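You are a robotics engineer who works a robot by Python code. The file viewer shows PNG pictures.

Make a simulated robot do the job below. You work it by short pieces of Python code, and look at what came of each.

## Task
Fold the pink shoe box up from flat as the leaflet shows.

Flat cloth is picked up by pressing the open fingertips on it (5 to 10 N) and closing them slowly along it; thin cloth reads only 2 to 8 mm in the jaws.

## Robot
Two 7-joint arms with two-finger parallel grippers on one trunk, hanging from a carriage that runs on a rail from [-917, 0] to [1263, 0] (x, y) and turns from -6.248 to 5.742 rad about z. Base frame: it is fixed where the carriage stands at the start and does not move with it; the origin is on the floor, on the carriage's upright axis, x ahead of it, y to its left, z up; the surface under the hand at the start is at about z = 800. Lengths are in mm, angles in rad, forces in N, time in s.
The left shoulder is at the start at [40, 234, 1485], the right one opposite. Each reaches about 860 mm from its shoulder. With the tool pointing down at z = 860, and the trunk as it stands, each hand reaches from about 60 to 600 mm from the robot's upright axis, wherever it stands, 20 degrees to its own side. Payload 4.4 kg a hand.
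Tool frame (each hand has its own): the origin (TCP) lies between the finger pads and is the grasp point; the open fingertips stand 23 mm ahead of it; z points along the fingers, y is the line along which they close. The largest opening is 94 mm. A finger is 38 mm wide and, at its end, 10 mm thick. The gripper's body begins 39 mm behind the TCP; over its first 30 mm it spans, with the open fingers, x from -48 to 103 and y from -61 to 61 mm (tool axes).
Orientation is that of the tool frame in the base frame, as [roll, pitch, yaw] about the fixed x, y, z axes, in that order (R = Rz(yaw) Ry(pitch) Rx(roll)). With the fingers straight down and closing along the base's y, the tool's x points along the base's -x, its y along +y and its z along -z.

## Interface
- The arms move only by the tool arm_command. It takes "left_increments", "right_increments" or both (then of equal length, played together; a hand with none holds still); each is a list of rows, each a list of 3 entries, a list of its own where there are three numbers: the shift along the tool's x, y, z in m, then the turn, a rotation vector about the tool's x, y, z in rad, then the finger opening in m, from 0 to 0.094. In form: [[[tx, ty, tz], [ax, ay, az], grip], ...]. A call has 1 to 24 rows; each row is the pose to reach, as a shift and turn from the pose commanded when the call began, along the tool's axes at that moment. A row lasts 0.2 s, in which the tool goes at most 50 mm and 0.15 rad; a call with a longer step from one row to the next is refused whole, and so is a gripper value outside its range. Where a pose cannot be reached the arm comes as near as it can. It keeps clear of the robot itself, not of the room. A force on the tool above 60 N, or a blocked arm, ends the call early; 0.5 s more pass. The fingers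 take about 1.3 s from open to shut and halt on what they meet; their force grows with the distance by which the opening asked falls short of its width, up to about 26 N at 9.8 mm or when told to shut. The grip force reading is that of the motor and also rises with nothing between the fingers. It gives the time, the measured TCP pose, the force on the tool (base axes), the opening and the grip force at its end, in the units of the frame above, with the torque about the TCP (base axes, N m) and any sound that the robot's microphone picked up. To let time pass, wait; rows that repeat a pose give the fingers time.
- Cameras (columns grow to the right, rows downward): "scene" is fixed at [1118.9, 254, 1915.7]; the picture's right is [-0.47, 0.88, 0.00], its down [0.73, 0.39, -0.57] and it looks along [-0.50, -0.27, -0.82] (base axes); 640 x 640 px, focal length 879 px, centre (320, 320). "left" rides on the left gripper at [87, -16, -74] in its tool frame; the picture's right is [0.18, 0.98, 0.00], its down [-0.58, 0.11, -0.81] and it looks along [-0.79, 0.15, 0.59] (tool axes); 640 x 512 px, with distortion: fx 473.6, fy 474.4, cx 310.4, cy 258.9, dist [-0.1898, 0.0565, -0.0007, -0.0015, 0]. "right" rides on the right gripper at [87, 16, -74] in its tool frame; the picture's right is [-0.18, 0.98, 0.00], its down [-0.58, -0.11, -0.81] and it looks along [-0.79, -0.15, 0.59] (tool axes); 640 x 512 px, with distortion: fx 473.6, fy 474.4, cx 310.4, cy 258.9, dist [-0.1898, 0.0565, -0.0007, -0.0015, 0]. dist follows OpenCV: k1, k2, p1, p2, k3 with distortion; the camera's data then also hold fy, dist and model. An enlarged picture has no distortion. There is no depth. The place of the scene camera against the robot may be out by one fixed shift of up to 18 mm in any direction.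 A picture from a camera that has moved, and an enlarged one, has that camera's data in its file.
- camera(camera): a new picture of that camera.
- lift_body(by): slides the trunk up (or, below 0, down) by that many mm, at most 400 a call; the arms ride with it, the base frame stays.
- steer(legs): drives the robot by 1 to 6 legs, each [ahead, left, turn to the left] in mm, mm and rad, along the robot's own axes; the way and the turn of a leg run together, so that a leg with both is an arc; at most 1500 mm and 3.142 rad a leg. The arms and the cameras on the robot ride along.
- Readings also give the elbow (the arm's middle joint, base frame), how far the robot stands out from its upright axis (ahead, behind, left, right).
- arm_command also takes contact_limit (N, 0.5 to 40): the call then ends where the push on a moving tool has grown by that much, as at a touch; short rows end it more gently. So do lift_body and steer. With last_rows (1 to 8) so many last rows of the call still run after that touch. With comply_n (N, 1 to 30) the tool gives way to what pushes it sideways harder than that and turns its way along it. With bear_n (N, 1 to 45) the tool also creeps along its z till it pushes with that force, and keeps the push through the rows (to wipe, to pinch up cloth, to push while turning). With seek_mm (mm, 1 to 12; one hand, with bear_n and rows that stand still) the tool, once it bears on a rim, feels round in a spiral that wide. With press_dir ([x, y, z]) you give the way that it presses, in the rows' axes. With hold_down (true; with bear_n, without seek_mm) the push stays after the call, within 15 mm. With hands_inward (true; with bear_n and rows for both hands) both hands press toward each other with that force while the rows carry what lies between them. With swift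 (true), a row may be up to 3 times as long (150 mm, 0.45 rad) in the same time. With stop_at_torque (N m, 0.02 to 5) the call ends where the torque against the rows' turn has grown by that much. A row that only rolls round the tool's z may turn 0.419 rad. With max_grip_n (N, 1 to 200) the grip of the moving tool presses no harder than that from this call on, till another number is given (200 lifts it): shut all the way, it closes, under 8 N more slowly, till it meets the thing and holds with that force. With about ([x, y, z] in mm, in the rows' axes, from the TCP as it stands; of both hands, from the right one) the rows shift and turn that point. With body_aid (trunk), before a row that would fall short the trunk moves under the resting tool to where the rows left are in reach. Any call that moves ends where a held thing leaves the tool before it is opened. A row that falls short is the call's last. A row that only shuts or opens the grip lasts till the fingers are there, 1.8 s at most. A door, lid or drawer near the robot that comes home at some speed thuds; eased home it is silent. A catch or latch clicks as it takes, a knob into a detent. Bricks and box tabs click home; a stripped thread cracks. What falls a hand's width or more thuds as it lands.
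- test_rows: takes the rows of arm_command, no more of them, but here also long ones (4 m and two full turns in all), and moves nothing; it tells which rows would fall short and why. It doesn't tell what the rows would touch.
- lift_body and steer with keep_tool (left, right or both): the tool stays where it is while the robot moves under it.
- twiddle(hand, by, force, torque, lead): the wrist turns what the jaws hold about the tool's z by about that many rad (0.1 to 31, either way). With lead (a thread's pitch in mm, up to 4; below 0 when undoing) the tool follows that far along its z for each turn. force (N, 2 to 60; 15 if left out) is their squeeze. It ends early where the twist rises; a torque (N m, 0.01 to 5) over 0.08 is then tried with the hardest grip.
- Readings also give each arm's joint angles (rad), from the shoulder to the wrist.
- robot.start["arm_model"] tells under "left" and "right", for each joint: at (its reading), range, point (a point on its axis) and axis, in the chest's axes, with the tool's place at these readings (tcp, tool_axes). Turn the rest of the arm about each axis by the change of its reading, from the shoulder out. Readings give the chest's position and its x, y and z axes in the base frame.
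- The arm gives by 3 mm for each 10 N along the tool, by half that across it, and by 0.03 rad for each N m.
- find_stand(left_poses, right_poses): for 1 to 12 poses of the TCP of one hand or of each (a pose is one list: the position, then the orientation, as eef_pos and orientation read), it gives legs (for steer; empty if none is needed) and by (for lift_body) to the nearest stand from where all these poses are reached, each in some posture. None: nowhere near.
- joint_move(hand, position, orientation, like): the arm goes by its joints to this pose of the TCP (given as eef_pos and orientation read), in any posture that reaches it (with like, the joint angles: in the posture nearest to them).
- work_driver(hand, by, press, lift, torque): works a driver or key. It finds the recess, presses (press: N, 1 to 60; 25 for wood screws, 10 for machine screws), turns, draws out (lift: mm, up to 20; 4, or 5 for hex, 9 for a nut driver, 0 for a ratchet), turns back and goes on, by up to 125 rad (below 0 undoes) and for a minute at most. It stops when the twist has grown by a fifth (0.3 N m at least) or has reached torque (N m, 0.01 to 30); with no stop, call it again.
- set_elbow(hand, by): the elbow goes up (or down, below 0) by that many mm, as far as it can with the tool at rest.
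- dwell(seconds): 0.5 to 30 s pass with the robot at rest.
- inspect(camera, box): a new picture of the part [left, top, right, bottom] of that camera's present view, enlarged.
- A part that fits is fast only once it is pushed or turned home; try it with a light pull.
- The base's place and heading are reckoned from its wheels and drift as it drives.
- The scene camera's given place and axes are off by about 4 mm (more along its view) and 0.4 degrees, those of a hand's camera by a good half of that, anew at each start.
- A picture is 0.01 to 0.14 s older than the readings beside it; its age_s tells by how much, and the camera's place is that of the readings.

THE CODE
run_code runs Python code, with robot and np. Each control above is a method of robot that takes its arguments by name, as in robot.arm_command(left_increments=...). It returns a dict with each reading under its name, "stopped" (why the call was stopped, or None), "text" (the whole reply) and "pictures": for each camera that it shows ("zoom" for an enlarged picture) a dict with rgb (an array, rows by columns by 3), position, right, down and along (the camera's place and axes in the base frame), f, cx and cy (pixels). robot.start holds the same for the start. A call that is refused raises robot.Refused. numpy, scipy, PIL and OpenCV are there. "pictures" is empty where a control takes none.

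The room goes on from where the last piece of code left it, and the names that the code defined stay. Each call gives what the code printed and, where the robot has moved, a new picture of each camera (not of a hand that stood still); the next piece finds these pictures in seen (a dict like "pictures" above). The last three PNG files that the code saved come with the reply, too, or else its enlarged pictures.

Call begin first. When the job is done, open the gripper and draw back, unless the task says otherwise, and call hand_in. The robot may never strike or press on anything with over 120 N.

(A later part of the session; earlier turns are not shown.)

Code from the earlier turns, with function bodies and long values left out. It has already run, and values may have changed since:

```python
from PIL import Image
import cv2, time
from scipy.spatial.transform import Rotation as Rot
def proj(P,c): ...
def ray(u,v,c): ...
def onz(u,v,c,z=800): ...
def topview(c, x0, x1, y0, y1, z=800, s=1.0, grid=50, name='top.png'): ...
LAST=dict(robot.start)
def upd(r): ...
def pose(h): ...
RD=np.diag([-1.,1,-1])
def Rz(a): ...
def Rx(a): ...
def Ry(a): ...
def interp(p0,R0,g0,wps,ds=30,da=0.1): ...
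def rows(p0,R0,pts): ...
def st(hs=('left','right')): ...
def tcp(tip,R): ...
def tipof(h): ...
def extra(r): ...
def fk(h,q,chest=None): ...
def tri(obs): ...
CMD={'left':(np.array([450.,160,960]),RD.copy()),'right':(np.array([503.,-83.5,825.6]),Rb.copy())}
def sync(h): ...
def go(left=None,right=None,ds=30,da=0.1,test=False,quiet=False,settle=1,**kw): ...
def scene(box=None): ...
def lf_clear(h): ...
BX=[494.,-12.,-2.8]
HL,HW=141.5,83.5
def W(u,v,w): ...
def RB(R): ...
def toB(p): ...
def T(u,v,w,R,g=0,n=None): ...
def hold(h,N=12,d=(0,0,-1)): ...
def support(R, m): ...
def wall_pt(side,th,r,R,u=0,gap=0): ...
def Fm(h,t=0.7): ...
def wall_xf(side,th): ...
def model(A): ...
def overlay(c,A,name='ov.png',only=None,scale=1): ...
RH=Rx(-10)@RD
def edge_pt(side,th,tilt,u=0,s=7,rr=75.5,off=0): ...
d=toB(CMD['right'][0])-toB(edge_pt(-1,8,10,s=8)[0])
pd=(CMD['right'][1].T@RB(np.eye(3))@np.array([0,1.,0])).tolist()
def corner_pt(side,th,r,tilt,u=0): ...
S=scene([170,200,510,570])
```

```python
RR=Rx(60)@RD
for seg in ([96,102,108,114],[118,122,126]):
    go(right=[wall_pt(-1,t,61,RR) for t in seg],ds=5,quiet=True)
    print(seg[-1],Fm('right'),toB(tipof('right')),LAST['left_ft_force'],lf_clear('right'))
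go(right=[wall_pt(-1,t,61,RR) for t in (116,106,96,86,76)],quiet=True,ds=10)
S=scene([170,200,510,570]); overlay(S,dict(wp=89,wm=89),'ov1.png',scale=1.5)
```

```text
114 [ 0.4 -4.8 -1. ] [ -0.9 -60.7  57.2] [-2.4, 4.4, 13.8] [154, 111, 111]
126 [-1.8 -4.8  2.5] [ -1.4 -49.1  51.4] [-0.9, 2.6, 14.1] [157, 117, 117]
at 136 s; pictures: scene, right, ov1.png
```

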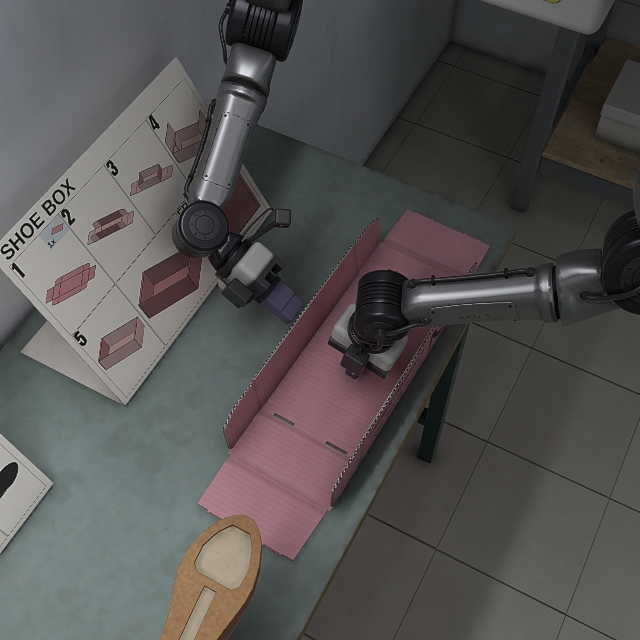

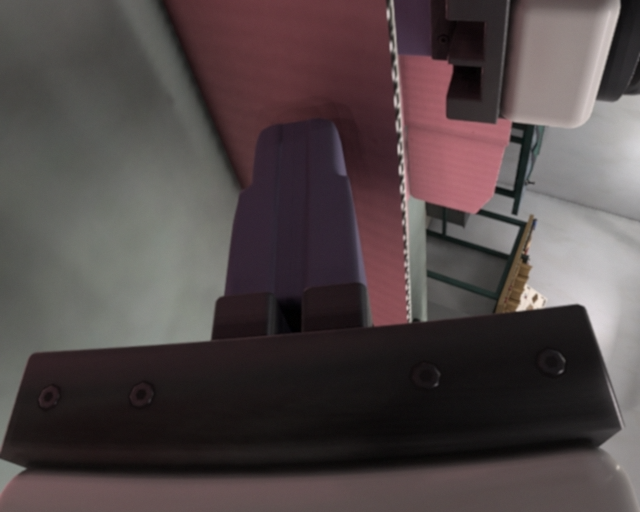

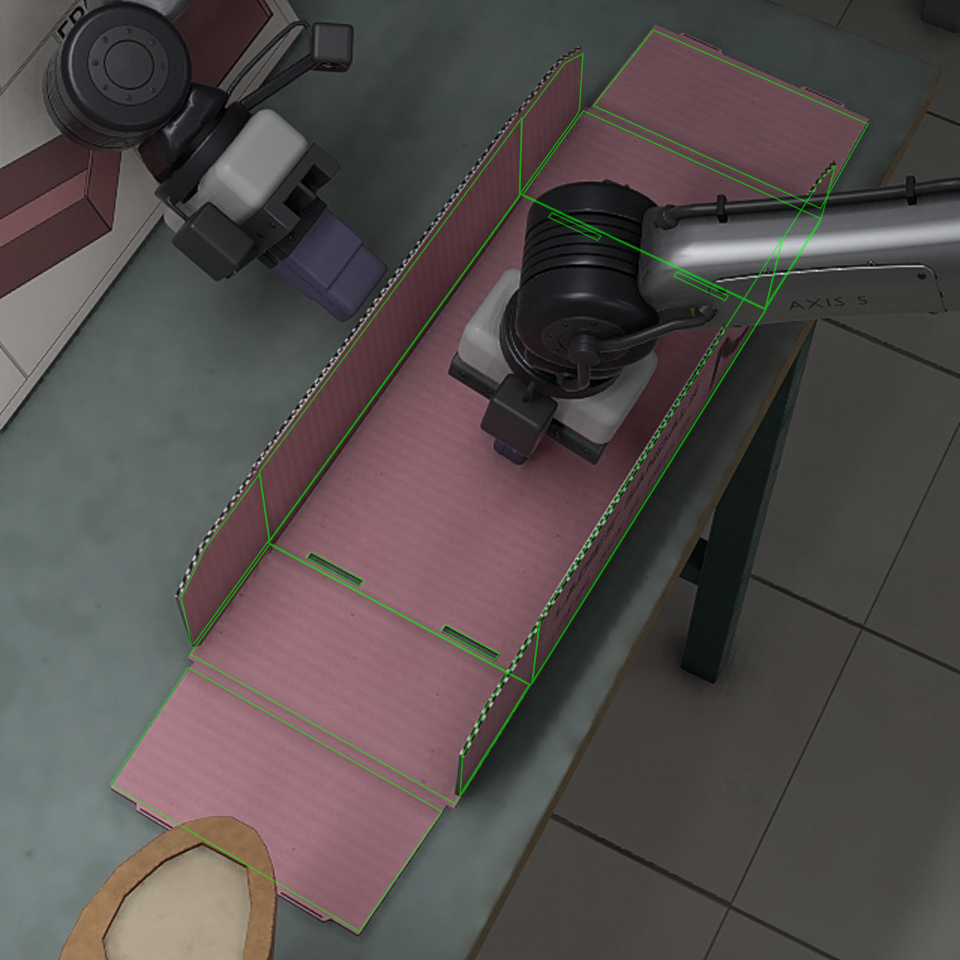

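```python
go(right=[wall_pt(-1,t,61,RR) for t in (86,96,106,116,124,129)],ds=8,quiet=True,settle=3)
go(right=[wall_pt(-1,t,61,RR) for t in (116,106,96,86,76)]+[T(0,-130,120,Rx(20)@RD),T(120,-125,120,RD)],quiet=True,ds=15)
CMD['left']=(CMD['left'][0],CMD['left'][1])
go(left=[T(0,5,14,RH),T(-60,5,14,RH),T(-60,5,7,RH)],quiet=True,ds=15)
hold('left',12)
def flap_pt(k,side,f,R,r=52,z=25,gap=0):
    t=np.radians(f); d=np.array([k*np.cos(t),-side*np.sin(t),0]); n=np.array([k*np.sin(t),side*np.cos(t),0])
    sup=max((sx*16.5*R[:,0]+sy*11*R[:,1])@(-n) for sx in(-1,1) for sy in(-1,1))+2.5
    c=np.array([k*140.,side*HW,z])+r*d+(sup+1+gap)*n
    return T(*c,R)
def flap_path(k,side,fs,frac=0.6,**kw): return [flap_pt(k,side,f,Rz(-k*side*max(f,0)*frac)@RD,**kw) for f in fs]
go(right=flap_path(1,-1,[-15,0,30,60,90,110,128]),test=True)
```

```text
L p [436.7  -0.4 825.9] tip [436.5  -4.3 803.2] z [-0.01, -0.17, -0.99] y [0.05, 0.98, -0.17] F [-0.9, 3.6, 11.0] T [0.1, 0.0, -0.01] w 0.4 14.5 elb [347.5, 317.3, 1111.0] q [0.29, 0.3, -1.41, 1.5, 0.41, -1.1, 1.23]
   err [ 2.2 -0.3  0. ] [0.002, -0.002, -0.003]
every row is in reach
at 146 s; pictures: scene, right, left
```

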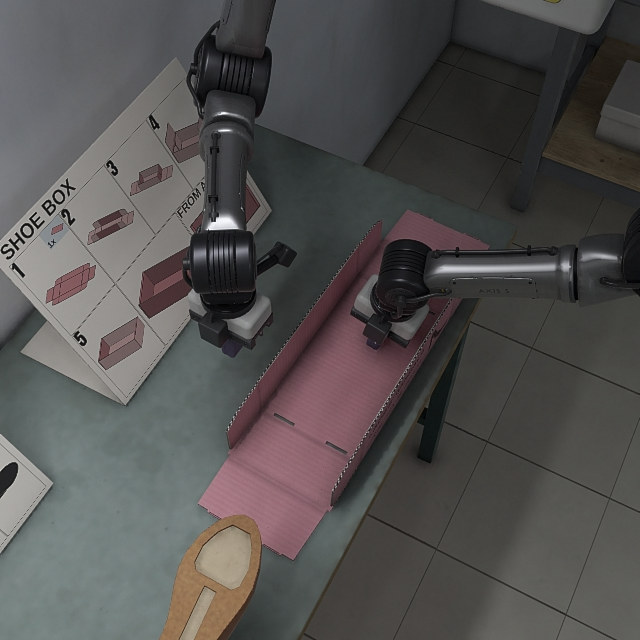

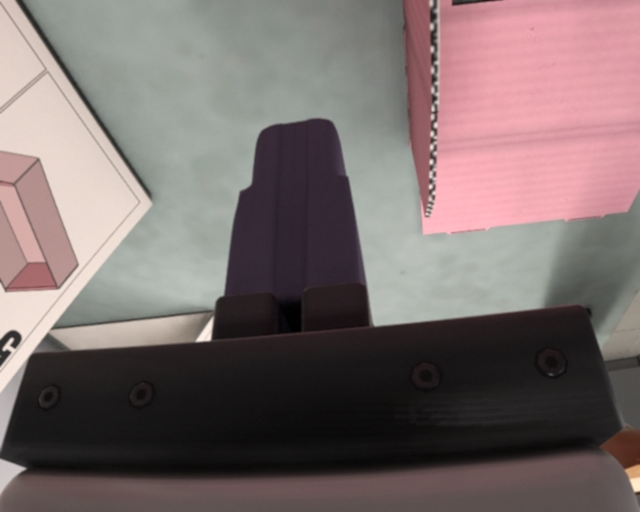

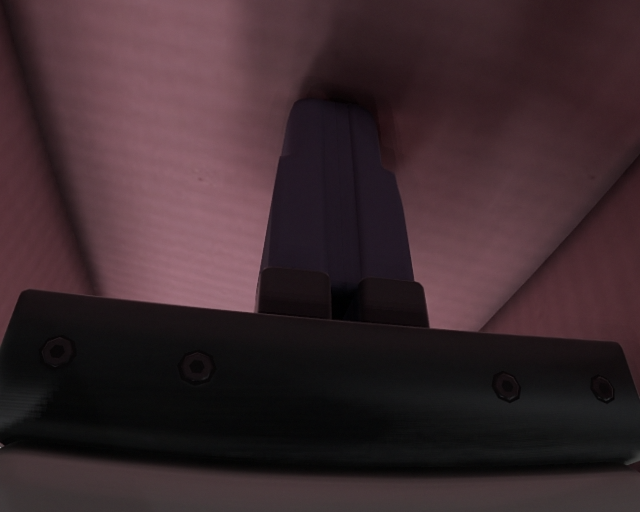

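```python
p0=flap_path(1,-1,[-12],r=60)[0]
go(right=[(p0[0]+[0,0,80],p0[1],0),p0],quiet=True,ds=20)
for seg in (range(-5,31,5),range(35,61,5),range(65,91,5)):
    go(right=flap_path(1,-1,seg,r=60),quiet=True,ds=8)
    print(seg[-1],Fm('right'),toB(tipof('right')),LAST['left_ft_force'],lf_clear('right'))
S=scene([190,330,410,550]); overlay(S,dict(wp=89,wm=89,fFm=90),'ov1.png',scale=1.2)
```

```text
30 [ 0.2 -1.8 -0.7] [199.6 -64.5  21.8] [-0.6, 2.9, 10.1] [208, 208, 239]
60 [ 2.5 -3.2  3.5] [190.4 -39.3  24.5] [-2.0, 3.5, 11.2] [214, 214, 262]
90 [ 0.8 -0.1  1. ] [161.1 -20.5  23.6] [0.0, 3.2, 9.9] [205, 205, 281]
at 156 s; pictures: scene, right, ov1.png
```

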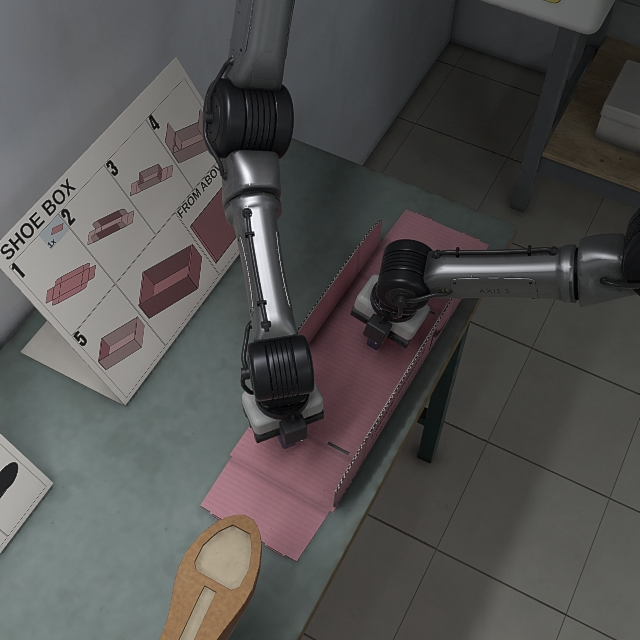

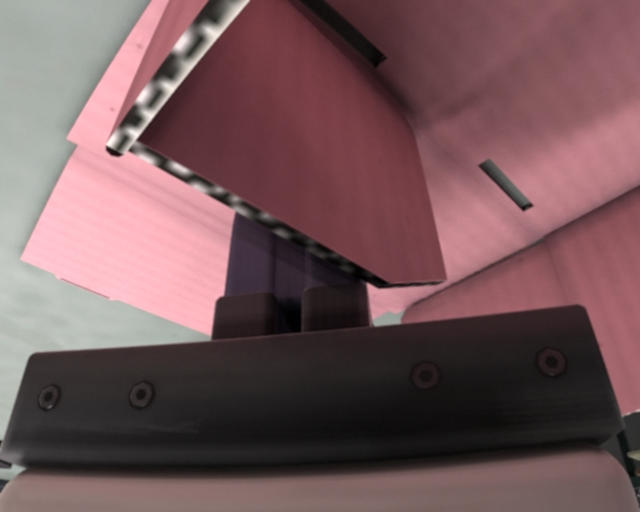

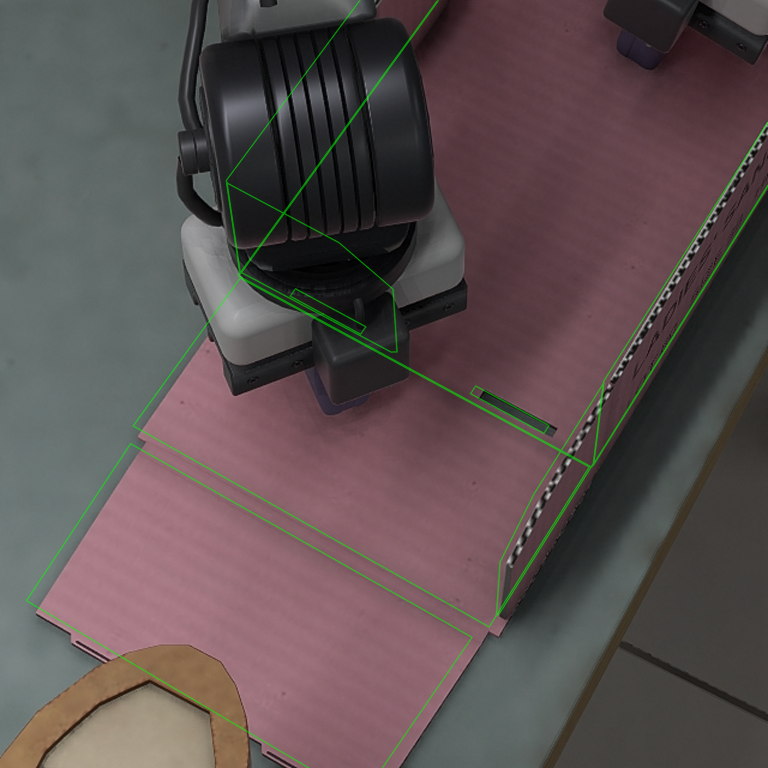

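```python
def rot_about(u,v,d):
    p=W(u,v,0); c=np.array([BX[0],BX[1],800.]); c=p+Rz(d)@(c-p); BX[0],BX[1]=c[:2]; BX[2]+=d
rot_about(-60,5,0.8)
for seg in (range(95,111,5),range(115,126,5)):
    go(right=flap_path(1,-1,seg,r=60),quiet=True,ds=8)
    print(seg[-1],Fm('right'),toB(tipof('right')),LAST['left_ft_force'],lf_clear('right'))
go(right=flap_path(1,-1,(115,105,95,85,75,65),r=60),quiet=True,ds=12)
p,R=CMD['right']
go(right=[(p+[0,0,85],R,0),T(100,-140,130,RD)],quiet=True)
S=scene([190,330,410,550]); overlay(S,dict(wp=89,wm=89,fFm=88),'ov1.png',scale=1.4)
```

```text
110 [0.3 0.1 0.1] [141.8 -14.8  24.1] [-0.6, 2.4, 10.4] [197, 197, 289]
125 [1.2 0.9 0.2] [124.6 -18.2  24.8] [-0.7, 2.0, 10.4] [182, 182, 287]
at 165 s; pictures: scene, right, ov1.png
```

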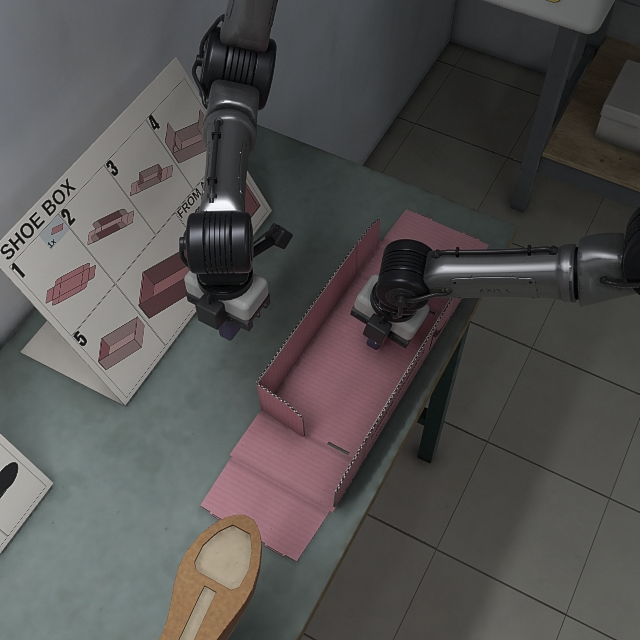

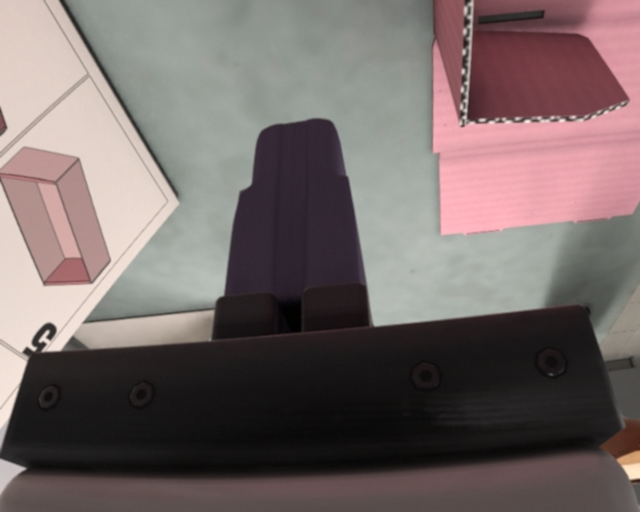

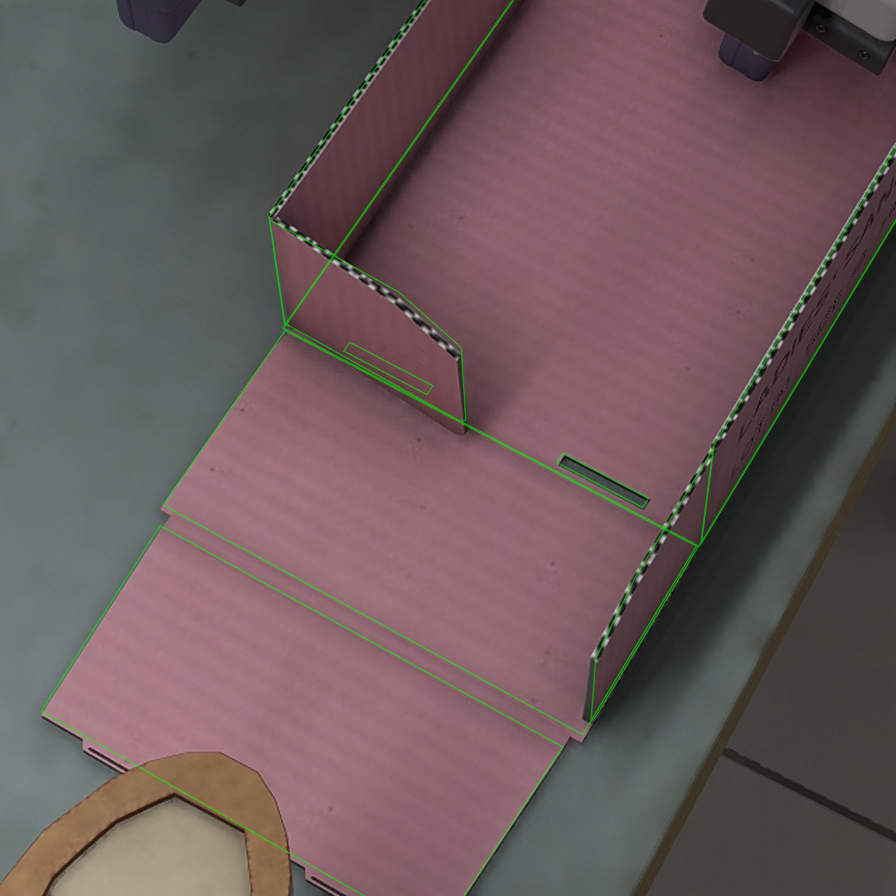

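```python
go(left=[T(-60,5,14,RH),T(45,5,14,RH),T(45,5,7,RH)],quiet=True,ds=20)
hold('left',14)
p0=flap_path(-1,-1,[-12],r=60)[0]
go(right=[(p0[0]+[0,0,90],p0[1],0),p0]+flap_path(-1,-1,[0,30,60,90,110,128],r=60),test=True)
```

```text
L p [542.9  -4.1 825.2] tip [542.7  -8.  802.5] z [-0.01, -0.17, -0.99] y [0.04, 0.98, -0.17] F [-2.8, 4.3, 13.2] T [0.12, 0.05, -0.01] w 0.4 14.9 elb [399.1, 281.1, 1124.1] q [0.44, 0.21, -1.34, 1.26, 0.6, -1.06, 1.04]
   err [ 3.5 -0.4  0. ] [0.002, 0.001, -0.01]
every row is in reach
at 168 s; pictures: scene, left
```

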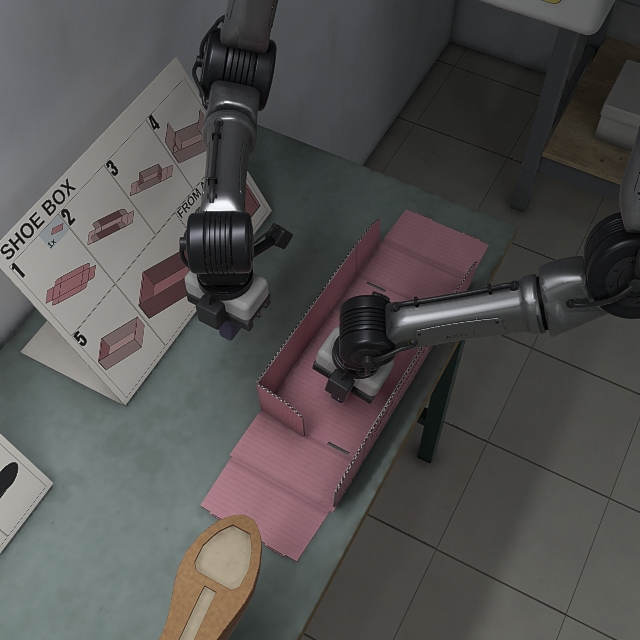

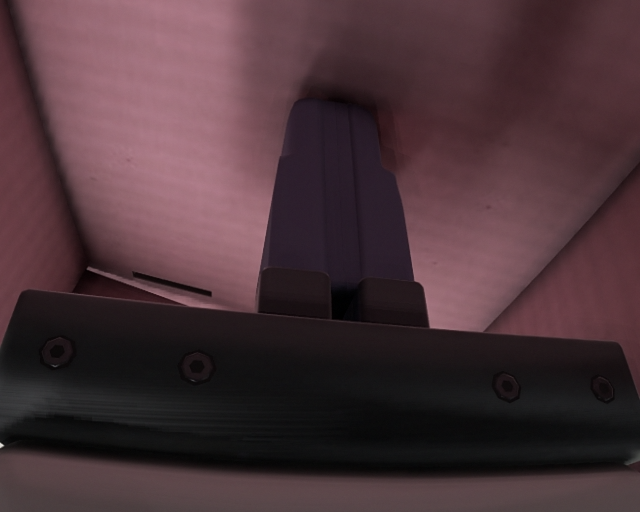

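```python
go(right=[(p0[0]+[0,0,90],p0[1],0),p0],quiet=True,ds=25)
for seg in (range(-5,46,5),range(50,91,5),list(range(95,126,5))+[128]):
    go(right=flap_path(-1,-1,seg,r=60),quiet=True,ds=8)
    print(seg[-1],Fm('right'),toB(tipof('right')),LAST['left_ft_force'],lf_clear('right'))
go(right=flap_path(-1,-1,(115,105,95,85,75,65),r=60),quiet=True,ds=12)
p,R=CMD['right']
go(right=[(p+[0,0,90],R,0),T(-180,-160,130,RD)],quiet=True)
S=scene([170,190,510,570]); overlay(S,dict(wp=89,wm=89,fFm=85,fNm=88),'ov1.png',scale=1.5)
```

```text
45 [-1.2 -0.5  0.5] [-195.6  -52.3   25.2] [-1.6, 2.4, 13.8] [296, 265, 265]
90 [-1.6  0.1  0. ] [-163.6  -21.7   25.5] [-2.2, 2.4, 12.6] [332, 298, 292]
128 [-1.1  0.2 -0.1] [-123.1  -18.5   23.1] [-0.8, 2.1, 13.0] [319, 291, 292]
at 186 s; pictures: scene, right, ov1.png
```

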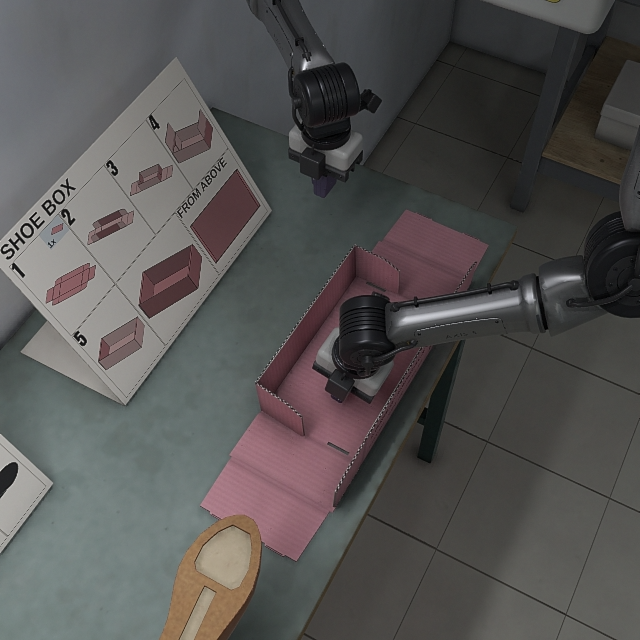

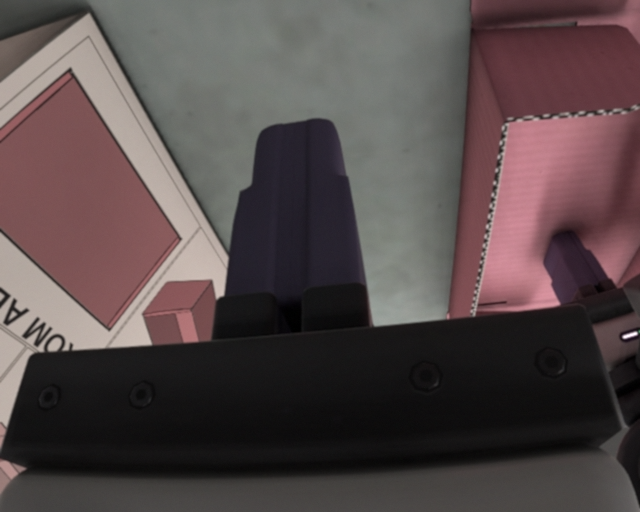

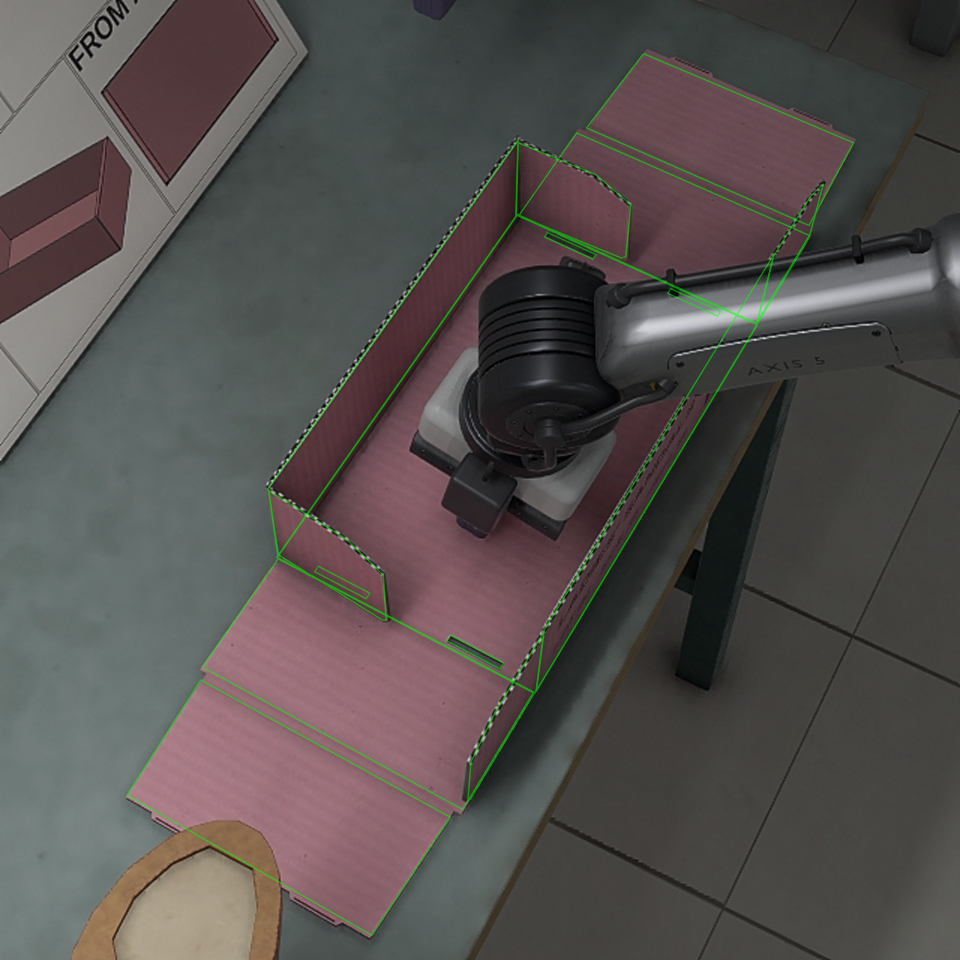

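```python
go(left=[T(45,5,20,RH),T(45,5,110,RH),T(-40,130,130,RD),T(-190,120,120,RD)],quiet=True)
RHr=Rx(10)@RD
go(right=[T(-50,-100,130,RD),T(45,-5,110,RHr),T(45,-5,8,RHr)],quiet=True)
hold('right',14)
p0=flap_path(-1,1,[-12],r=60)[0]
r=go(left=[(p0[0]+[0,0,90],p0[1],0),p0]+flap_path(-1,1,[0,30,60,90,110,128],r=60),test=True)
if r['text'].startswith('every row'):
    go(left=[(p0[0]+[0,0,90],p0[1],0),p0],quiet=True,ds=25)
    for seg in (range(-5,46,5),range(50,91,5),list(range(95,126,5))+[128]):
        go(left=flap_path(-1,1,seg,r=60),quiet=True,ds=8)
        print(seg[-1],Fm('left'),toB(tipof('left')),LAST['right_ft_force'])
    go(left=flap_path(-1,1,(115,105,95,85,75,65),r=60),quiet=True,ds=12)
    p,R=CMD['left']
    go(left=[(p+[0,0,90],R,0),T(-160,170,130,RD)],quiet=True)
    S=scene([170,190,510,570]); overlay(S,dict(wp=89,wm=89,fFm=85,fNm=88,fNp=88),'ov1.png',scale=1.5)
```

```text
R p [536.3 -18.9 825.7] tip [536.3 -15.  803. ] z [-0.0, 0.17, -0.99] y [0.03, 0.99, 0.17] F [-4.0, -1.5, 15.6] T [-0.11, 0.08, -0.02] w 0.0 20.6 elb [291.0, -235.8, 1088.5] q [0.08, 0.05, -0.68, 1.32, 0.23, -1.24, 0.65]
   err [-2.5  2.8  0. ] [-0.004, 0.007, 0.005]
every row is in reach
45 [-6.7  5.4  4.4] [-196.7   56.1   21.1] [4.0, -5.3, 13.9]
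90 [-15.7   5.4   5.8] [-167.9   23.7   20.6] [9.3, -4.5, 14.6]
128 [-2.  -1.9  0.2] [-119.3   22.1   20.5] [5.8, -0.9, 15.2]
at 212 s; pictures: scene, right, left, ov1.png
```

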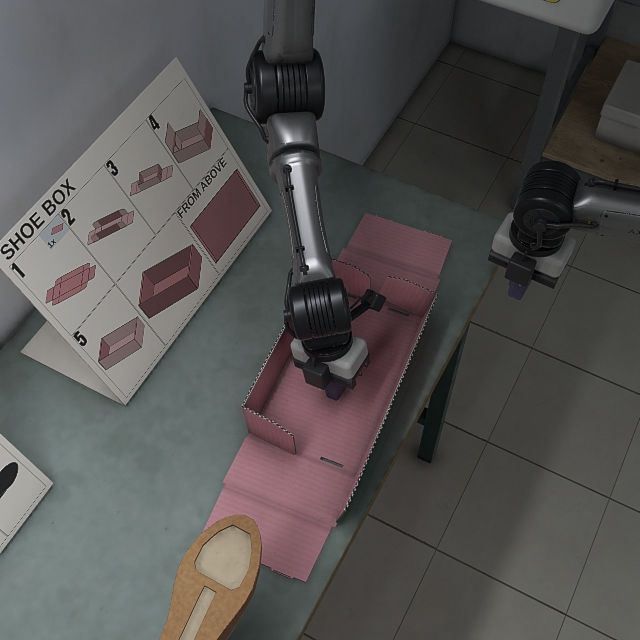

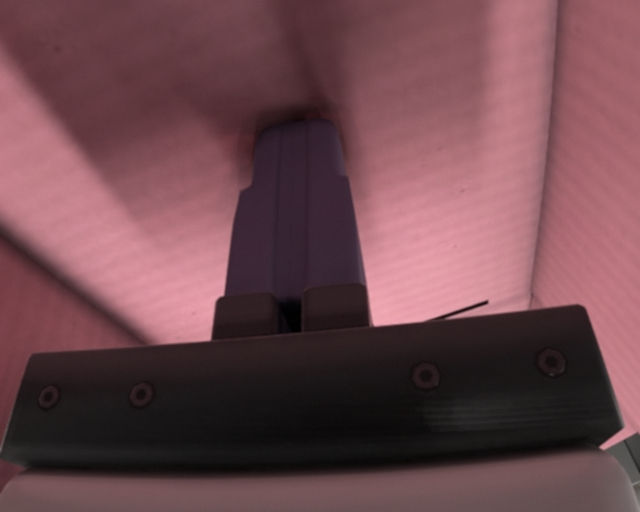

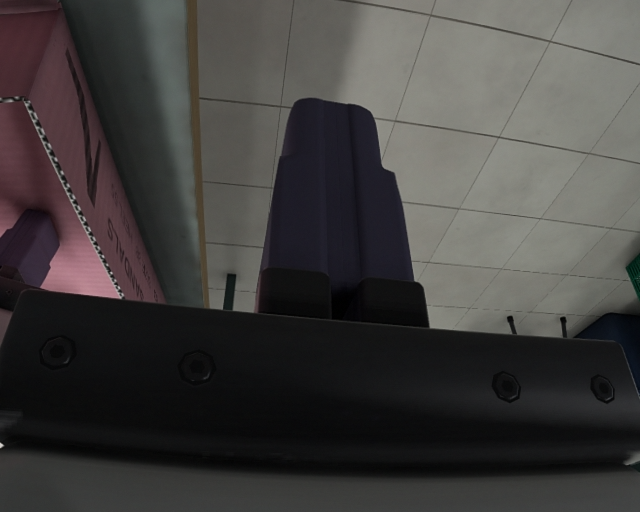

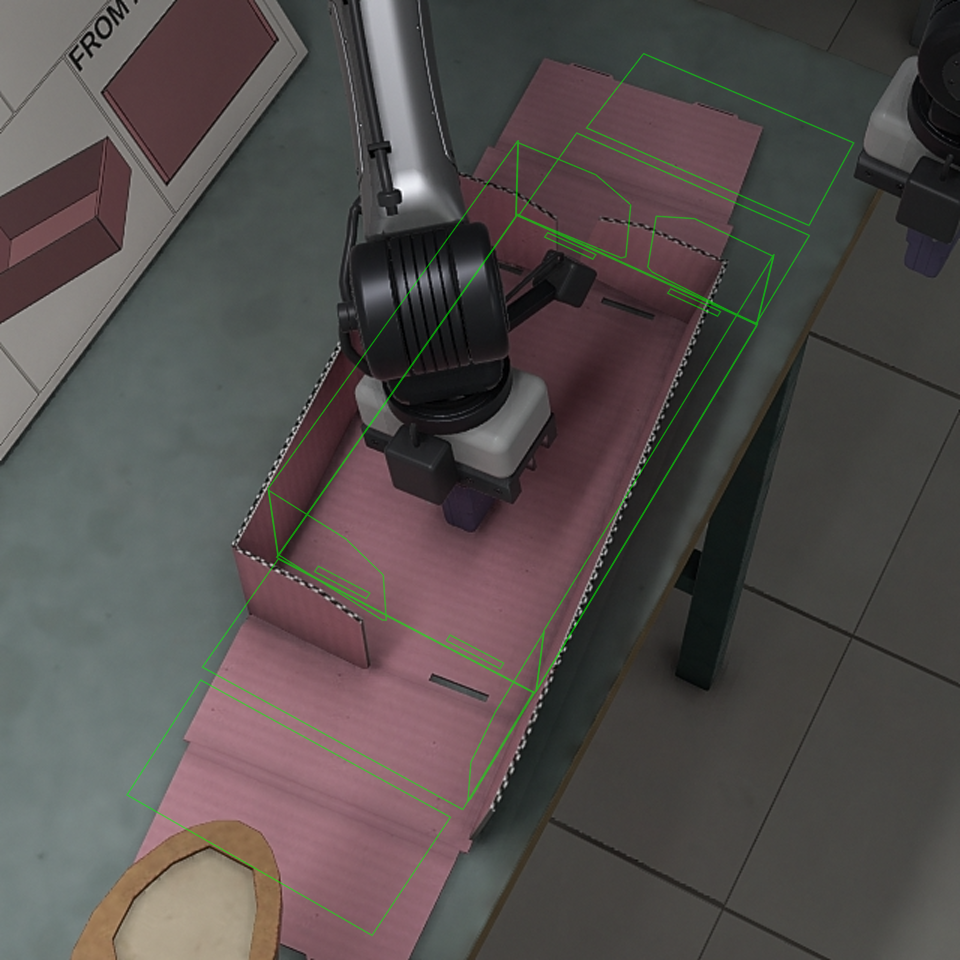

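```python
sync('right'); p,R=CMD['right']
go(right=[(p+[0,0,120],R,0),([400,-200,960],RD,0)],quiet=True)
S1=scene([170,190,510,590]); Image.fromarray(cv2.resize(S1['rgb'],None,fx=1.5,fy=1.5,interpolation=cv2.INTER_CUBIC)).save('a.png')
S2=scene([320,200,460,340]); Image.fromarray(S2['rgb']).save('b.png')
S3=scene([210,390,390,570]); Image.fromarray(S3['rgb']).save('c.png')
```

```text
at 215 s; pictures: scene, right, a.png, b.png, c.png
```

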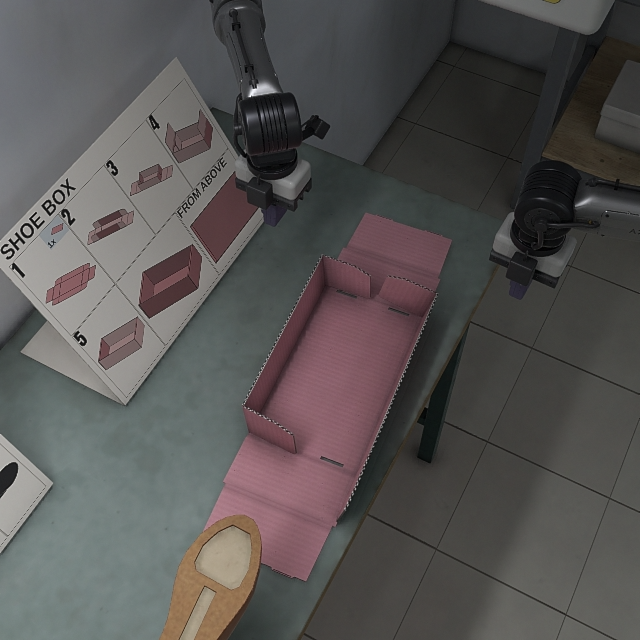

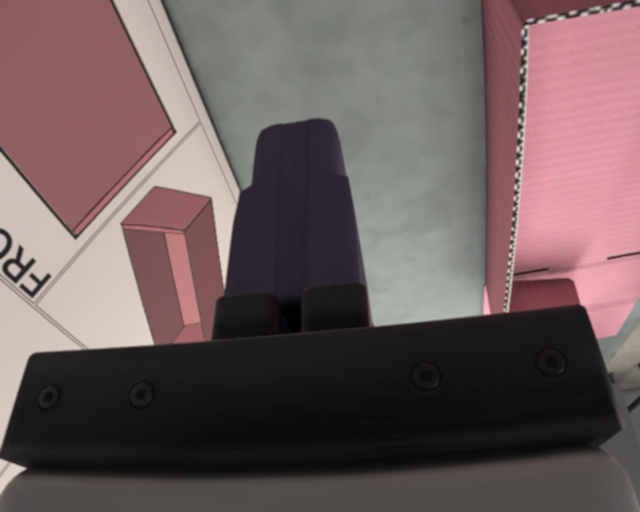

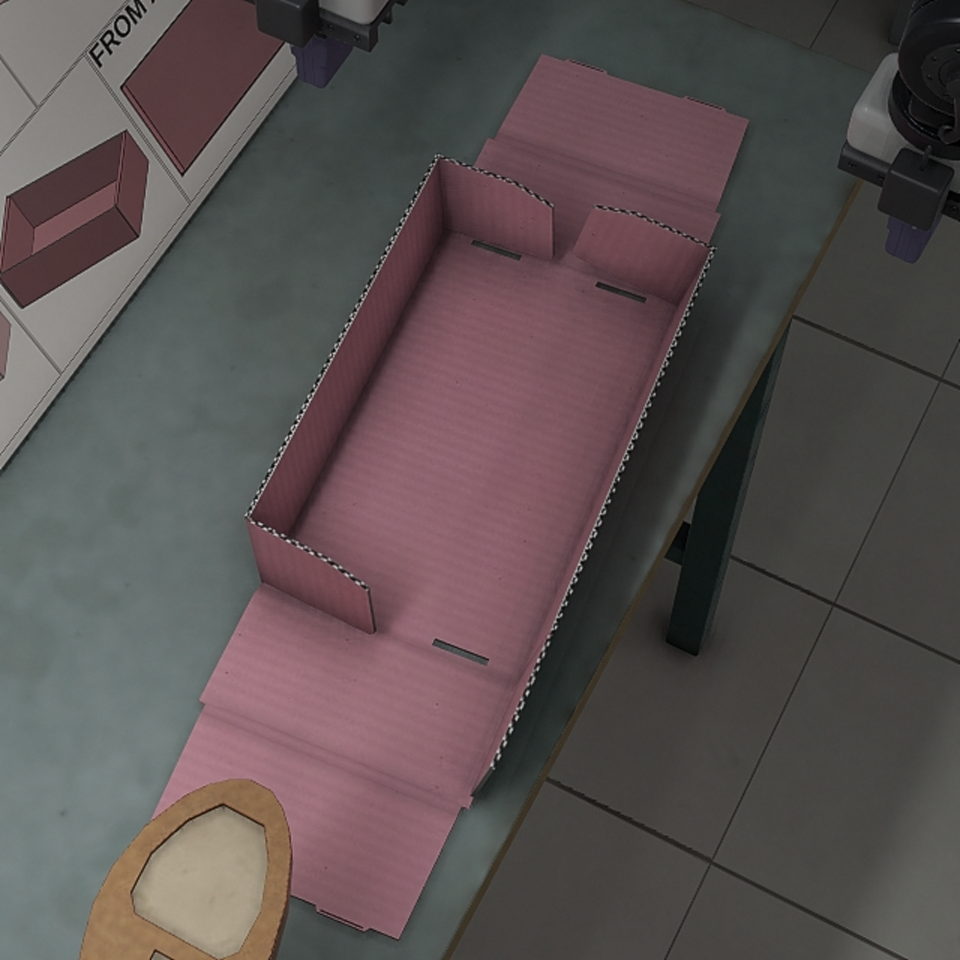

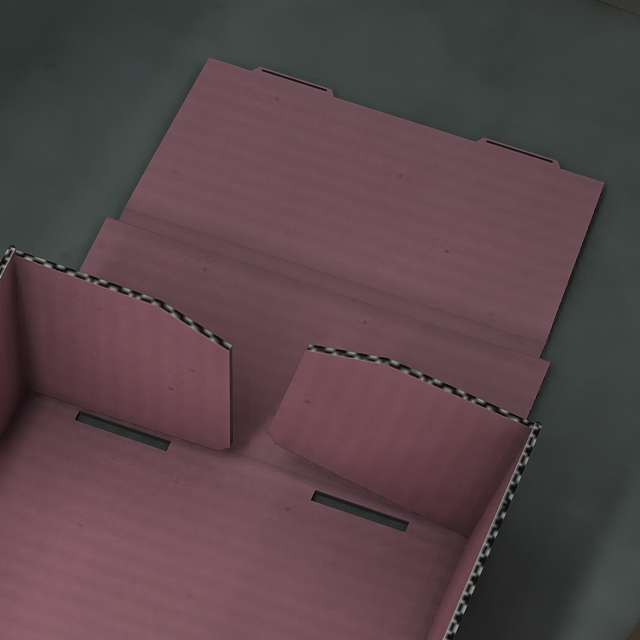

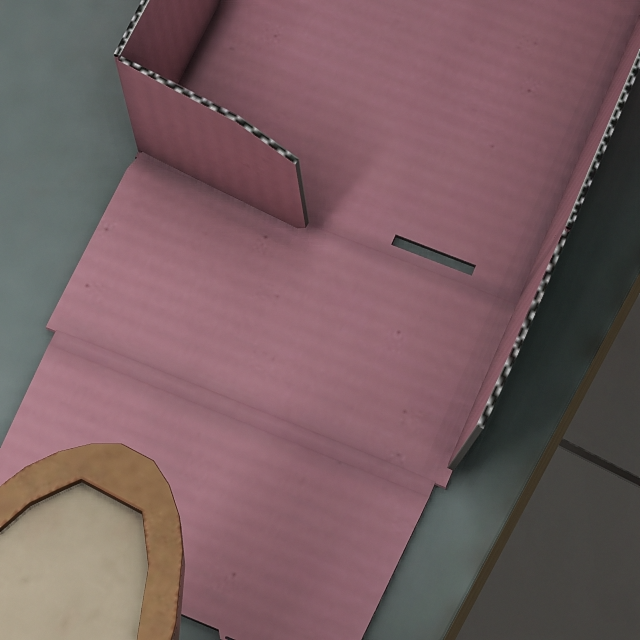

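```python
from scipy.optimize import least_squares
A=dict(wp=80,wm=89,fFm=85,fNm=88,fNp=88,fFp=0)
def fit(obs,free,pose_free=True):
    def setx(x):
        if pose_free: BX[:]=x[:3]
        for k,v in zip(free,x[3:]): A[k]=v
    def res(x):
        setx(x); M=model(A)
        return np.concatenate([(proj(W(*(M[p][i] if isinstance(p,str) else p)),c)-uv)*1200/c['f']*(1 if c['f']>800 else 0.2) for p,i,uv,c in obs])
    s=least_squares(res,np.array(BX+[A.get(k,0.) for k in free],float)); r=res(s.x)
    print('BX',np.round(BX,1),{k:round(float(v),1) for k,v in A.items()},'res mm',np.round(np.hypot(r[0::2],r[1::2]),1))
fit([('iN',2,(209,58),S2),('iN',1,(605,182),S2),('eN',2,(105,218),S2),('eN',1,(551,362),S2),('wm',2,(10,249),S2),('wp',2,(539,425),S2),('fNm',3,(230,347),S2),('fNp',3,(309,348),S2),
     ('wm',1,(117,56),S3),('fFm',3,(297,160),S3),('eF',2,(47,328),S3),('eF',1,(447,487),S3),('slotF1',0,(396,235),S3),('slotF1',3,(476,264),S3),('fFp',3,(481,426),S3)],['wp','wm','fFm','fNm','fNp','fFp'])
overlay(S1,A,'ov1.png',scale=1.5)
```

```text
BX [522.1 -26.4   5.6] {'wp': 80.2, 'wm': 88.2, 'fFm': 85.0, 'fNm': 88.3, 'fNp': 86.8, 'fFp': 0.0} res mm [3.3 3.  2.1 1.9 1.  0.7 0.4 1.  0.1 0.4 2.6 2.9 0.7 0.3 1.1]
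at 215 s; pictures: ov1.png
```

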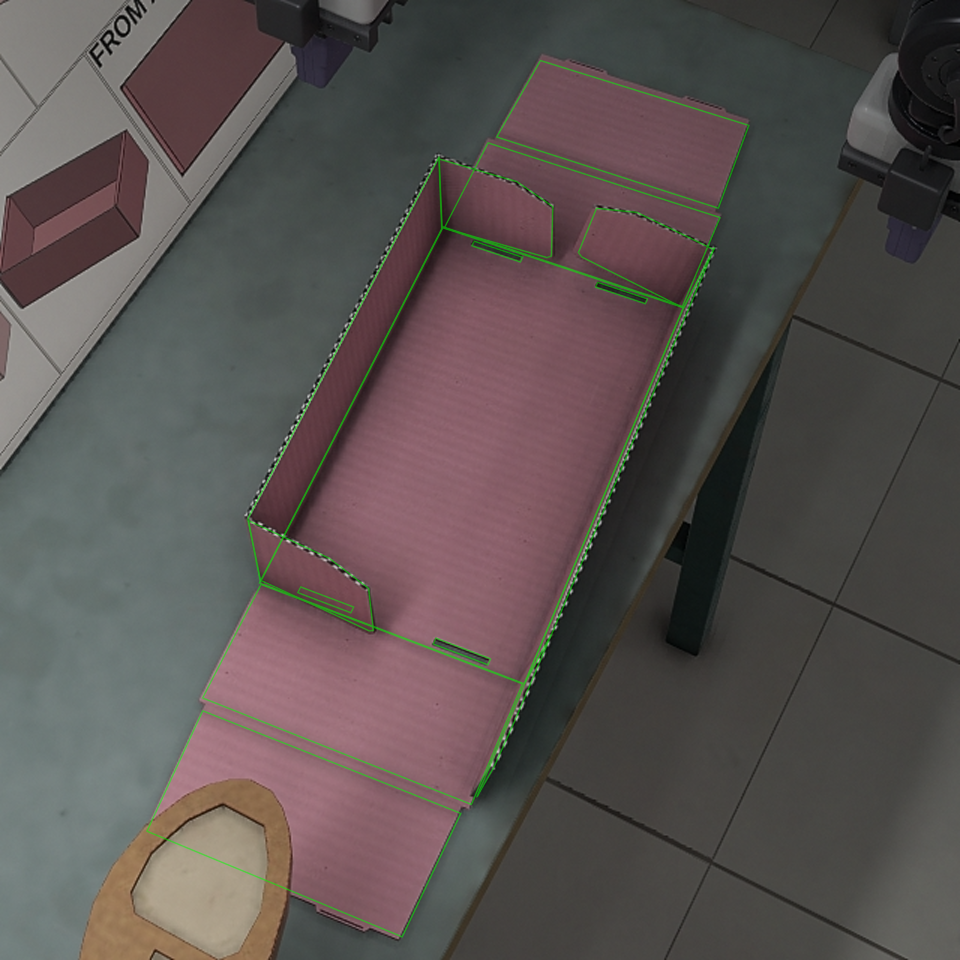

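```python
def slide(h,new,u=0,v=-85.5,w=40,R=RD,first=True):
    go(**{h:[T(u,v,110,R,45),T(u,v,w,R,45)]},quiet=True,ds=25)
    go(**{h:[T(u,v,w,R,0,1)]},quiet=True,max_grip_n=10,settle=3); print('grip',LAST[h+'_gripper_width'],LAST[h+'_gripper_force'],LAST[h+'_ft_force'])
    BX[:]=new
    r=go(**{h:[T(u,v,w,R,0)]},ds=8,da=0.02,contact_limit=8)
    go(**{h:[(None,None,30,1)]},quiet=True,settle=2)
    go(**{h:[T(u,v,120,R,30)]},quiet=True,max_grip_n=200)
slide('right',[450.,-10,0])
S1=scene([170,170,510,560]); overlay(S1,A,'ov1.png',scale=1.5)
```

```text
grip 2.9 10.4 [0.0, 0.4, -0.9]
R p [446.5 -95.1 857.2] tip [446.3 -95.  834.2] z [-0.01, 0.0, -1.0] y [0.0, 1.0, 0.0] F [0.1, 0.0, 0.2] T [0.0, 0.03, -0.04] w 2.9 10.7 elb [210.9, -307.1, 1093.8] q [-0.14, 0.25, -0.72, 1.71, 0.1, -1.44, 0.74]
   err [-3.5  0.4 -5.8] [0.005, 0.009, -0.002]
at 227 s; pictures: scene, right, ov1.png
```

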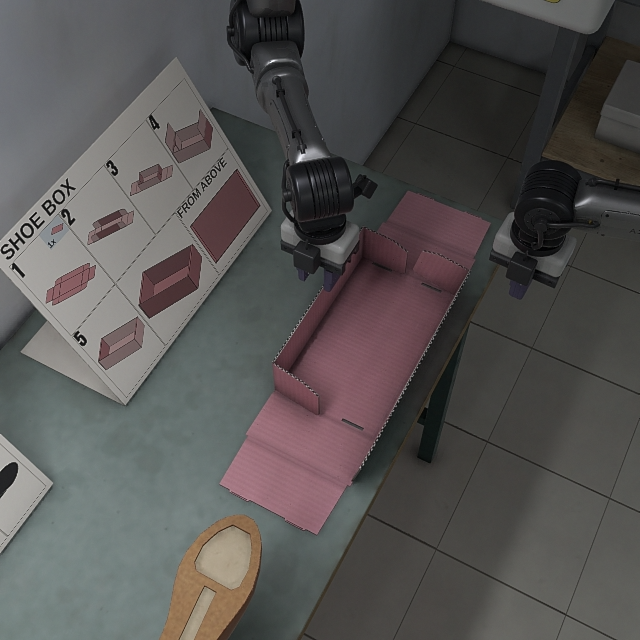

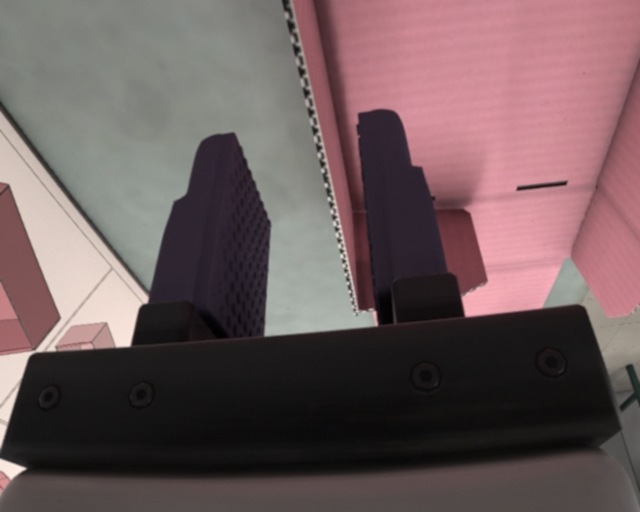

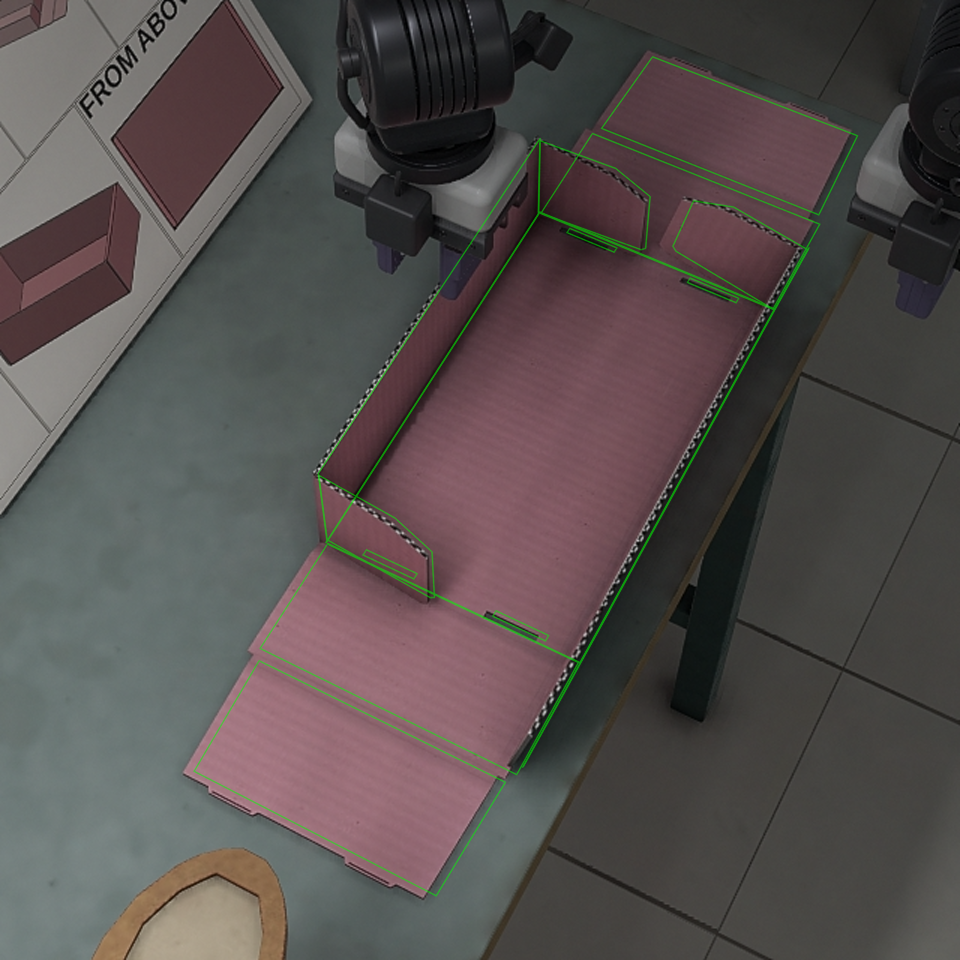

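```python
LE,LS,LI=78.,8.,77.
import inspect as _i
_model=model
def model(A):
    P=_model(A); U=np.array([1.,0,0]);V=np.array([0,1.,0]);Z=np.array([0,0,1.])
    for k,kn in((1,'F'),(-1,'N')):
        a=np.radians(A.get('e'+kn,0)); b=a+np.radians(A.get('s'+kn,0)); c=b+np.radians(A.get('i'+kn,0))
        D=lambda x:k*U*np.cos(x)+Z*np.sin(x)
        o=k*HL*U+Z; o1=o+LE*D(a); om=o1+2.5*D(b); o2=o1+LS*D(b); o3=o2+LI*D(c)
        P['e'+kn]=np.array([o+82.5*V,om+82.5*V,om-82.5*V,o-82.5*V]); P['i'+kn]=np.array([o2+79*V,o3+76*V,o3-76*V,o2-79*V])
    return P
def px(u,v,s=1.5): return ((u+0.5)/s-0.5,(v+0.5)/s-0.5)
fit([(p,i,px(*uv),S1) for p,i,uv in [('iF',2,(183,773)),('iF',1,(424,897)),('eF',2,(248,652)),('eF',1,(508,777)),('iN',2,(647,51)),('iN',1,(852,131)),('wm',1,(316,473)),('wm',2,(535,139)),('wp',2,(803,249)),('fFm',3,(428,559)),('fNm',3,(649,196)),('fNp',3,(683,199)),('fFp',3,(529,737))]],['wp','wm','fFm','fNm','fNp','fFp'])
def resync(h):
    upd(robot.dwell(seconds=0.5)); p,R=pose(h); pc,Rc=CMD[h]; e=p-pc
    n=pc+np.array([e[0]*0.6,e[1]*0.6,e[2]]); rv=Rot.from_matrix(R@Rc.T).as_rotvec()
    CMD[h]=(n,Rot.from_rotvec(rv*0.5).as_matrix()@Rc); print('resync',h,e,np.round(rv,3).tolist())
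resync('right'); resync('left')
go(right=[T(20,-10,120,RHr,0),T(20,-10,8,RHr)],quiet=True)
hold('right',14)
def flap_pt2(k,side,f,r=58,z=22,tilt=18,face=1,frac=0.6,gap=0,wall=90):
    t=np.radians(f); d=np.array([k*np.cos(t),-side*np.sin(t),0]); n=face*np.array([k*np.sin(t),side*np.cos(t),0])
    R=Rot.from_rotvec(np.cross([0,0,1.],n)*np.radians(tilt)).as_matrix()@Rz(-k*side*max(f,0)*frac)@RD
    c=np.array([k*140.,side*(HW+z*np.cos(np.radians(wall))),z])+r*d+(support(R,-n)+1.5+gap)*n
    return T(*c,R)
op=[flap_pt2(-1,1,f,face=-1,z=38,tilt=10,wall=82) for f in (105,90,60,30,0,-25)]
go(left=[(op[0][0]+[0,0,80],op[0][1],0)]+op,test=True)
```

```text
BX [451.8 -14.6   0. ] {'wp': 79.4, 'wm': 91.3, 'fFm': 84.1, 'fNm': 84.6, 'fNp': 87.8, 'fFp': 0.7} res mm [0.5 0.8 0.9 1.4 1.3 0.9 1.1 1.3 1.2 1.  0.4 1.7 2.5]
resync right [-2.5  0.1 -6.7] [0.005, 0.009, -0.002]
resync left [ 1.7  0.9 -4.3] [-0.001, 0.0, -0.001]
R p [470.9 -28.5 825.8] tip [470.8 -24.5 803.2] z [-0.01, 0.18, -0.98] y [-0.0, 0.98, 0.18] F [-3.7, -1.5, 15.6] T [-0.11, 0.02, 0.0] w 0.0 19.9 elb [233.3, -258.2, 1082.7] q [-0.08, 0.11, -0.7, 1.49, 0.18, -1.25, 0.66]
   err [-0.9  0.1  0. ] [0.002, 0.006, 0.002]
every row is in reach
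at 231 s; pictures: scene, right
```

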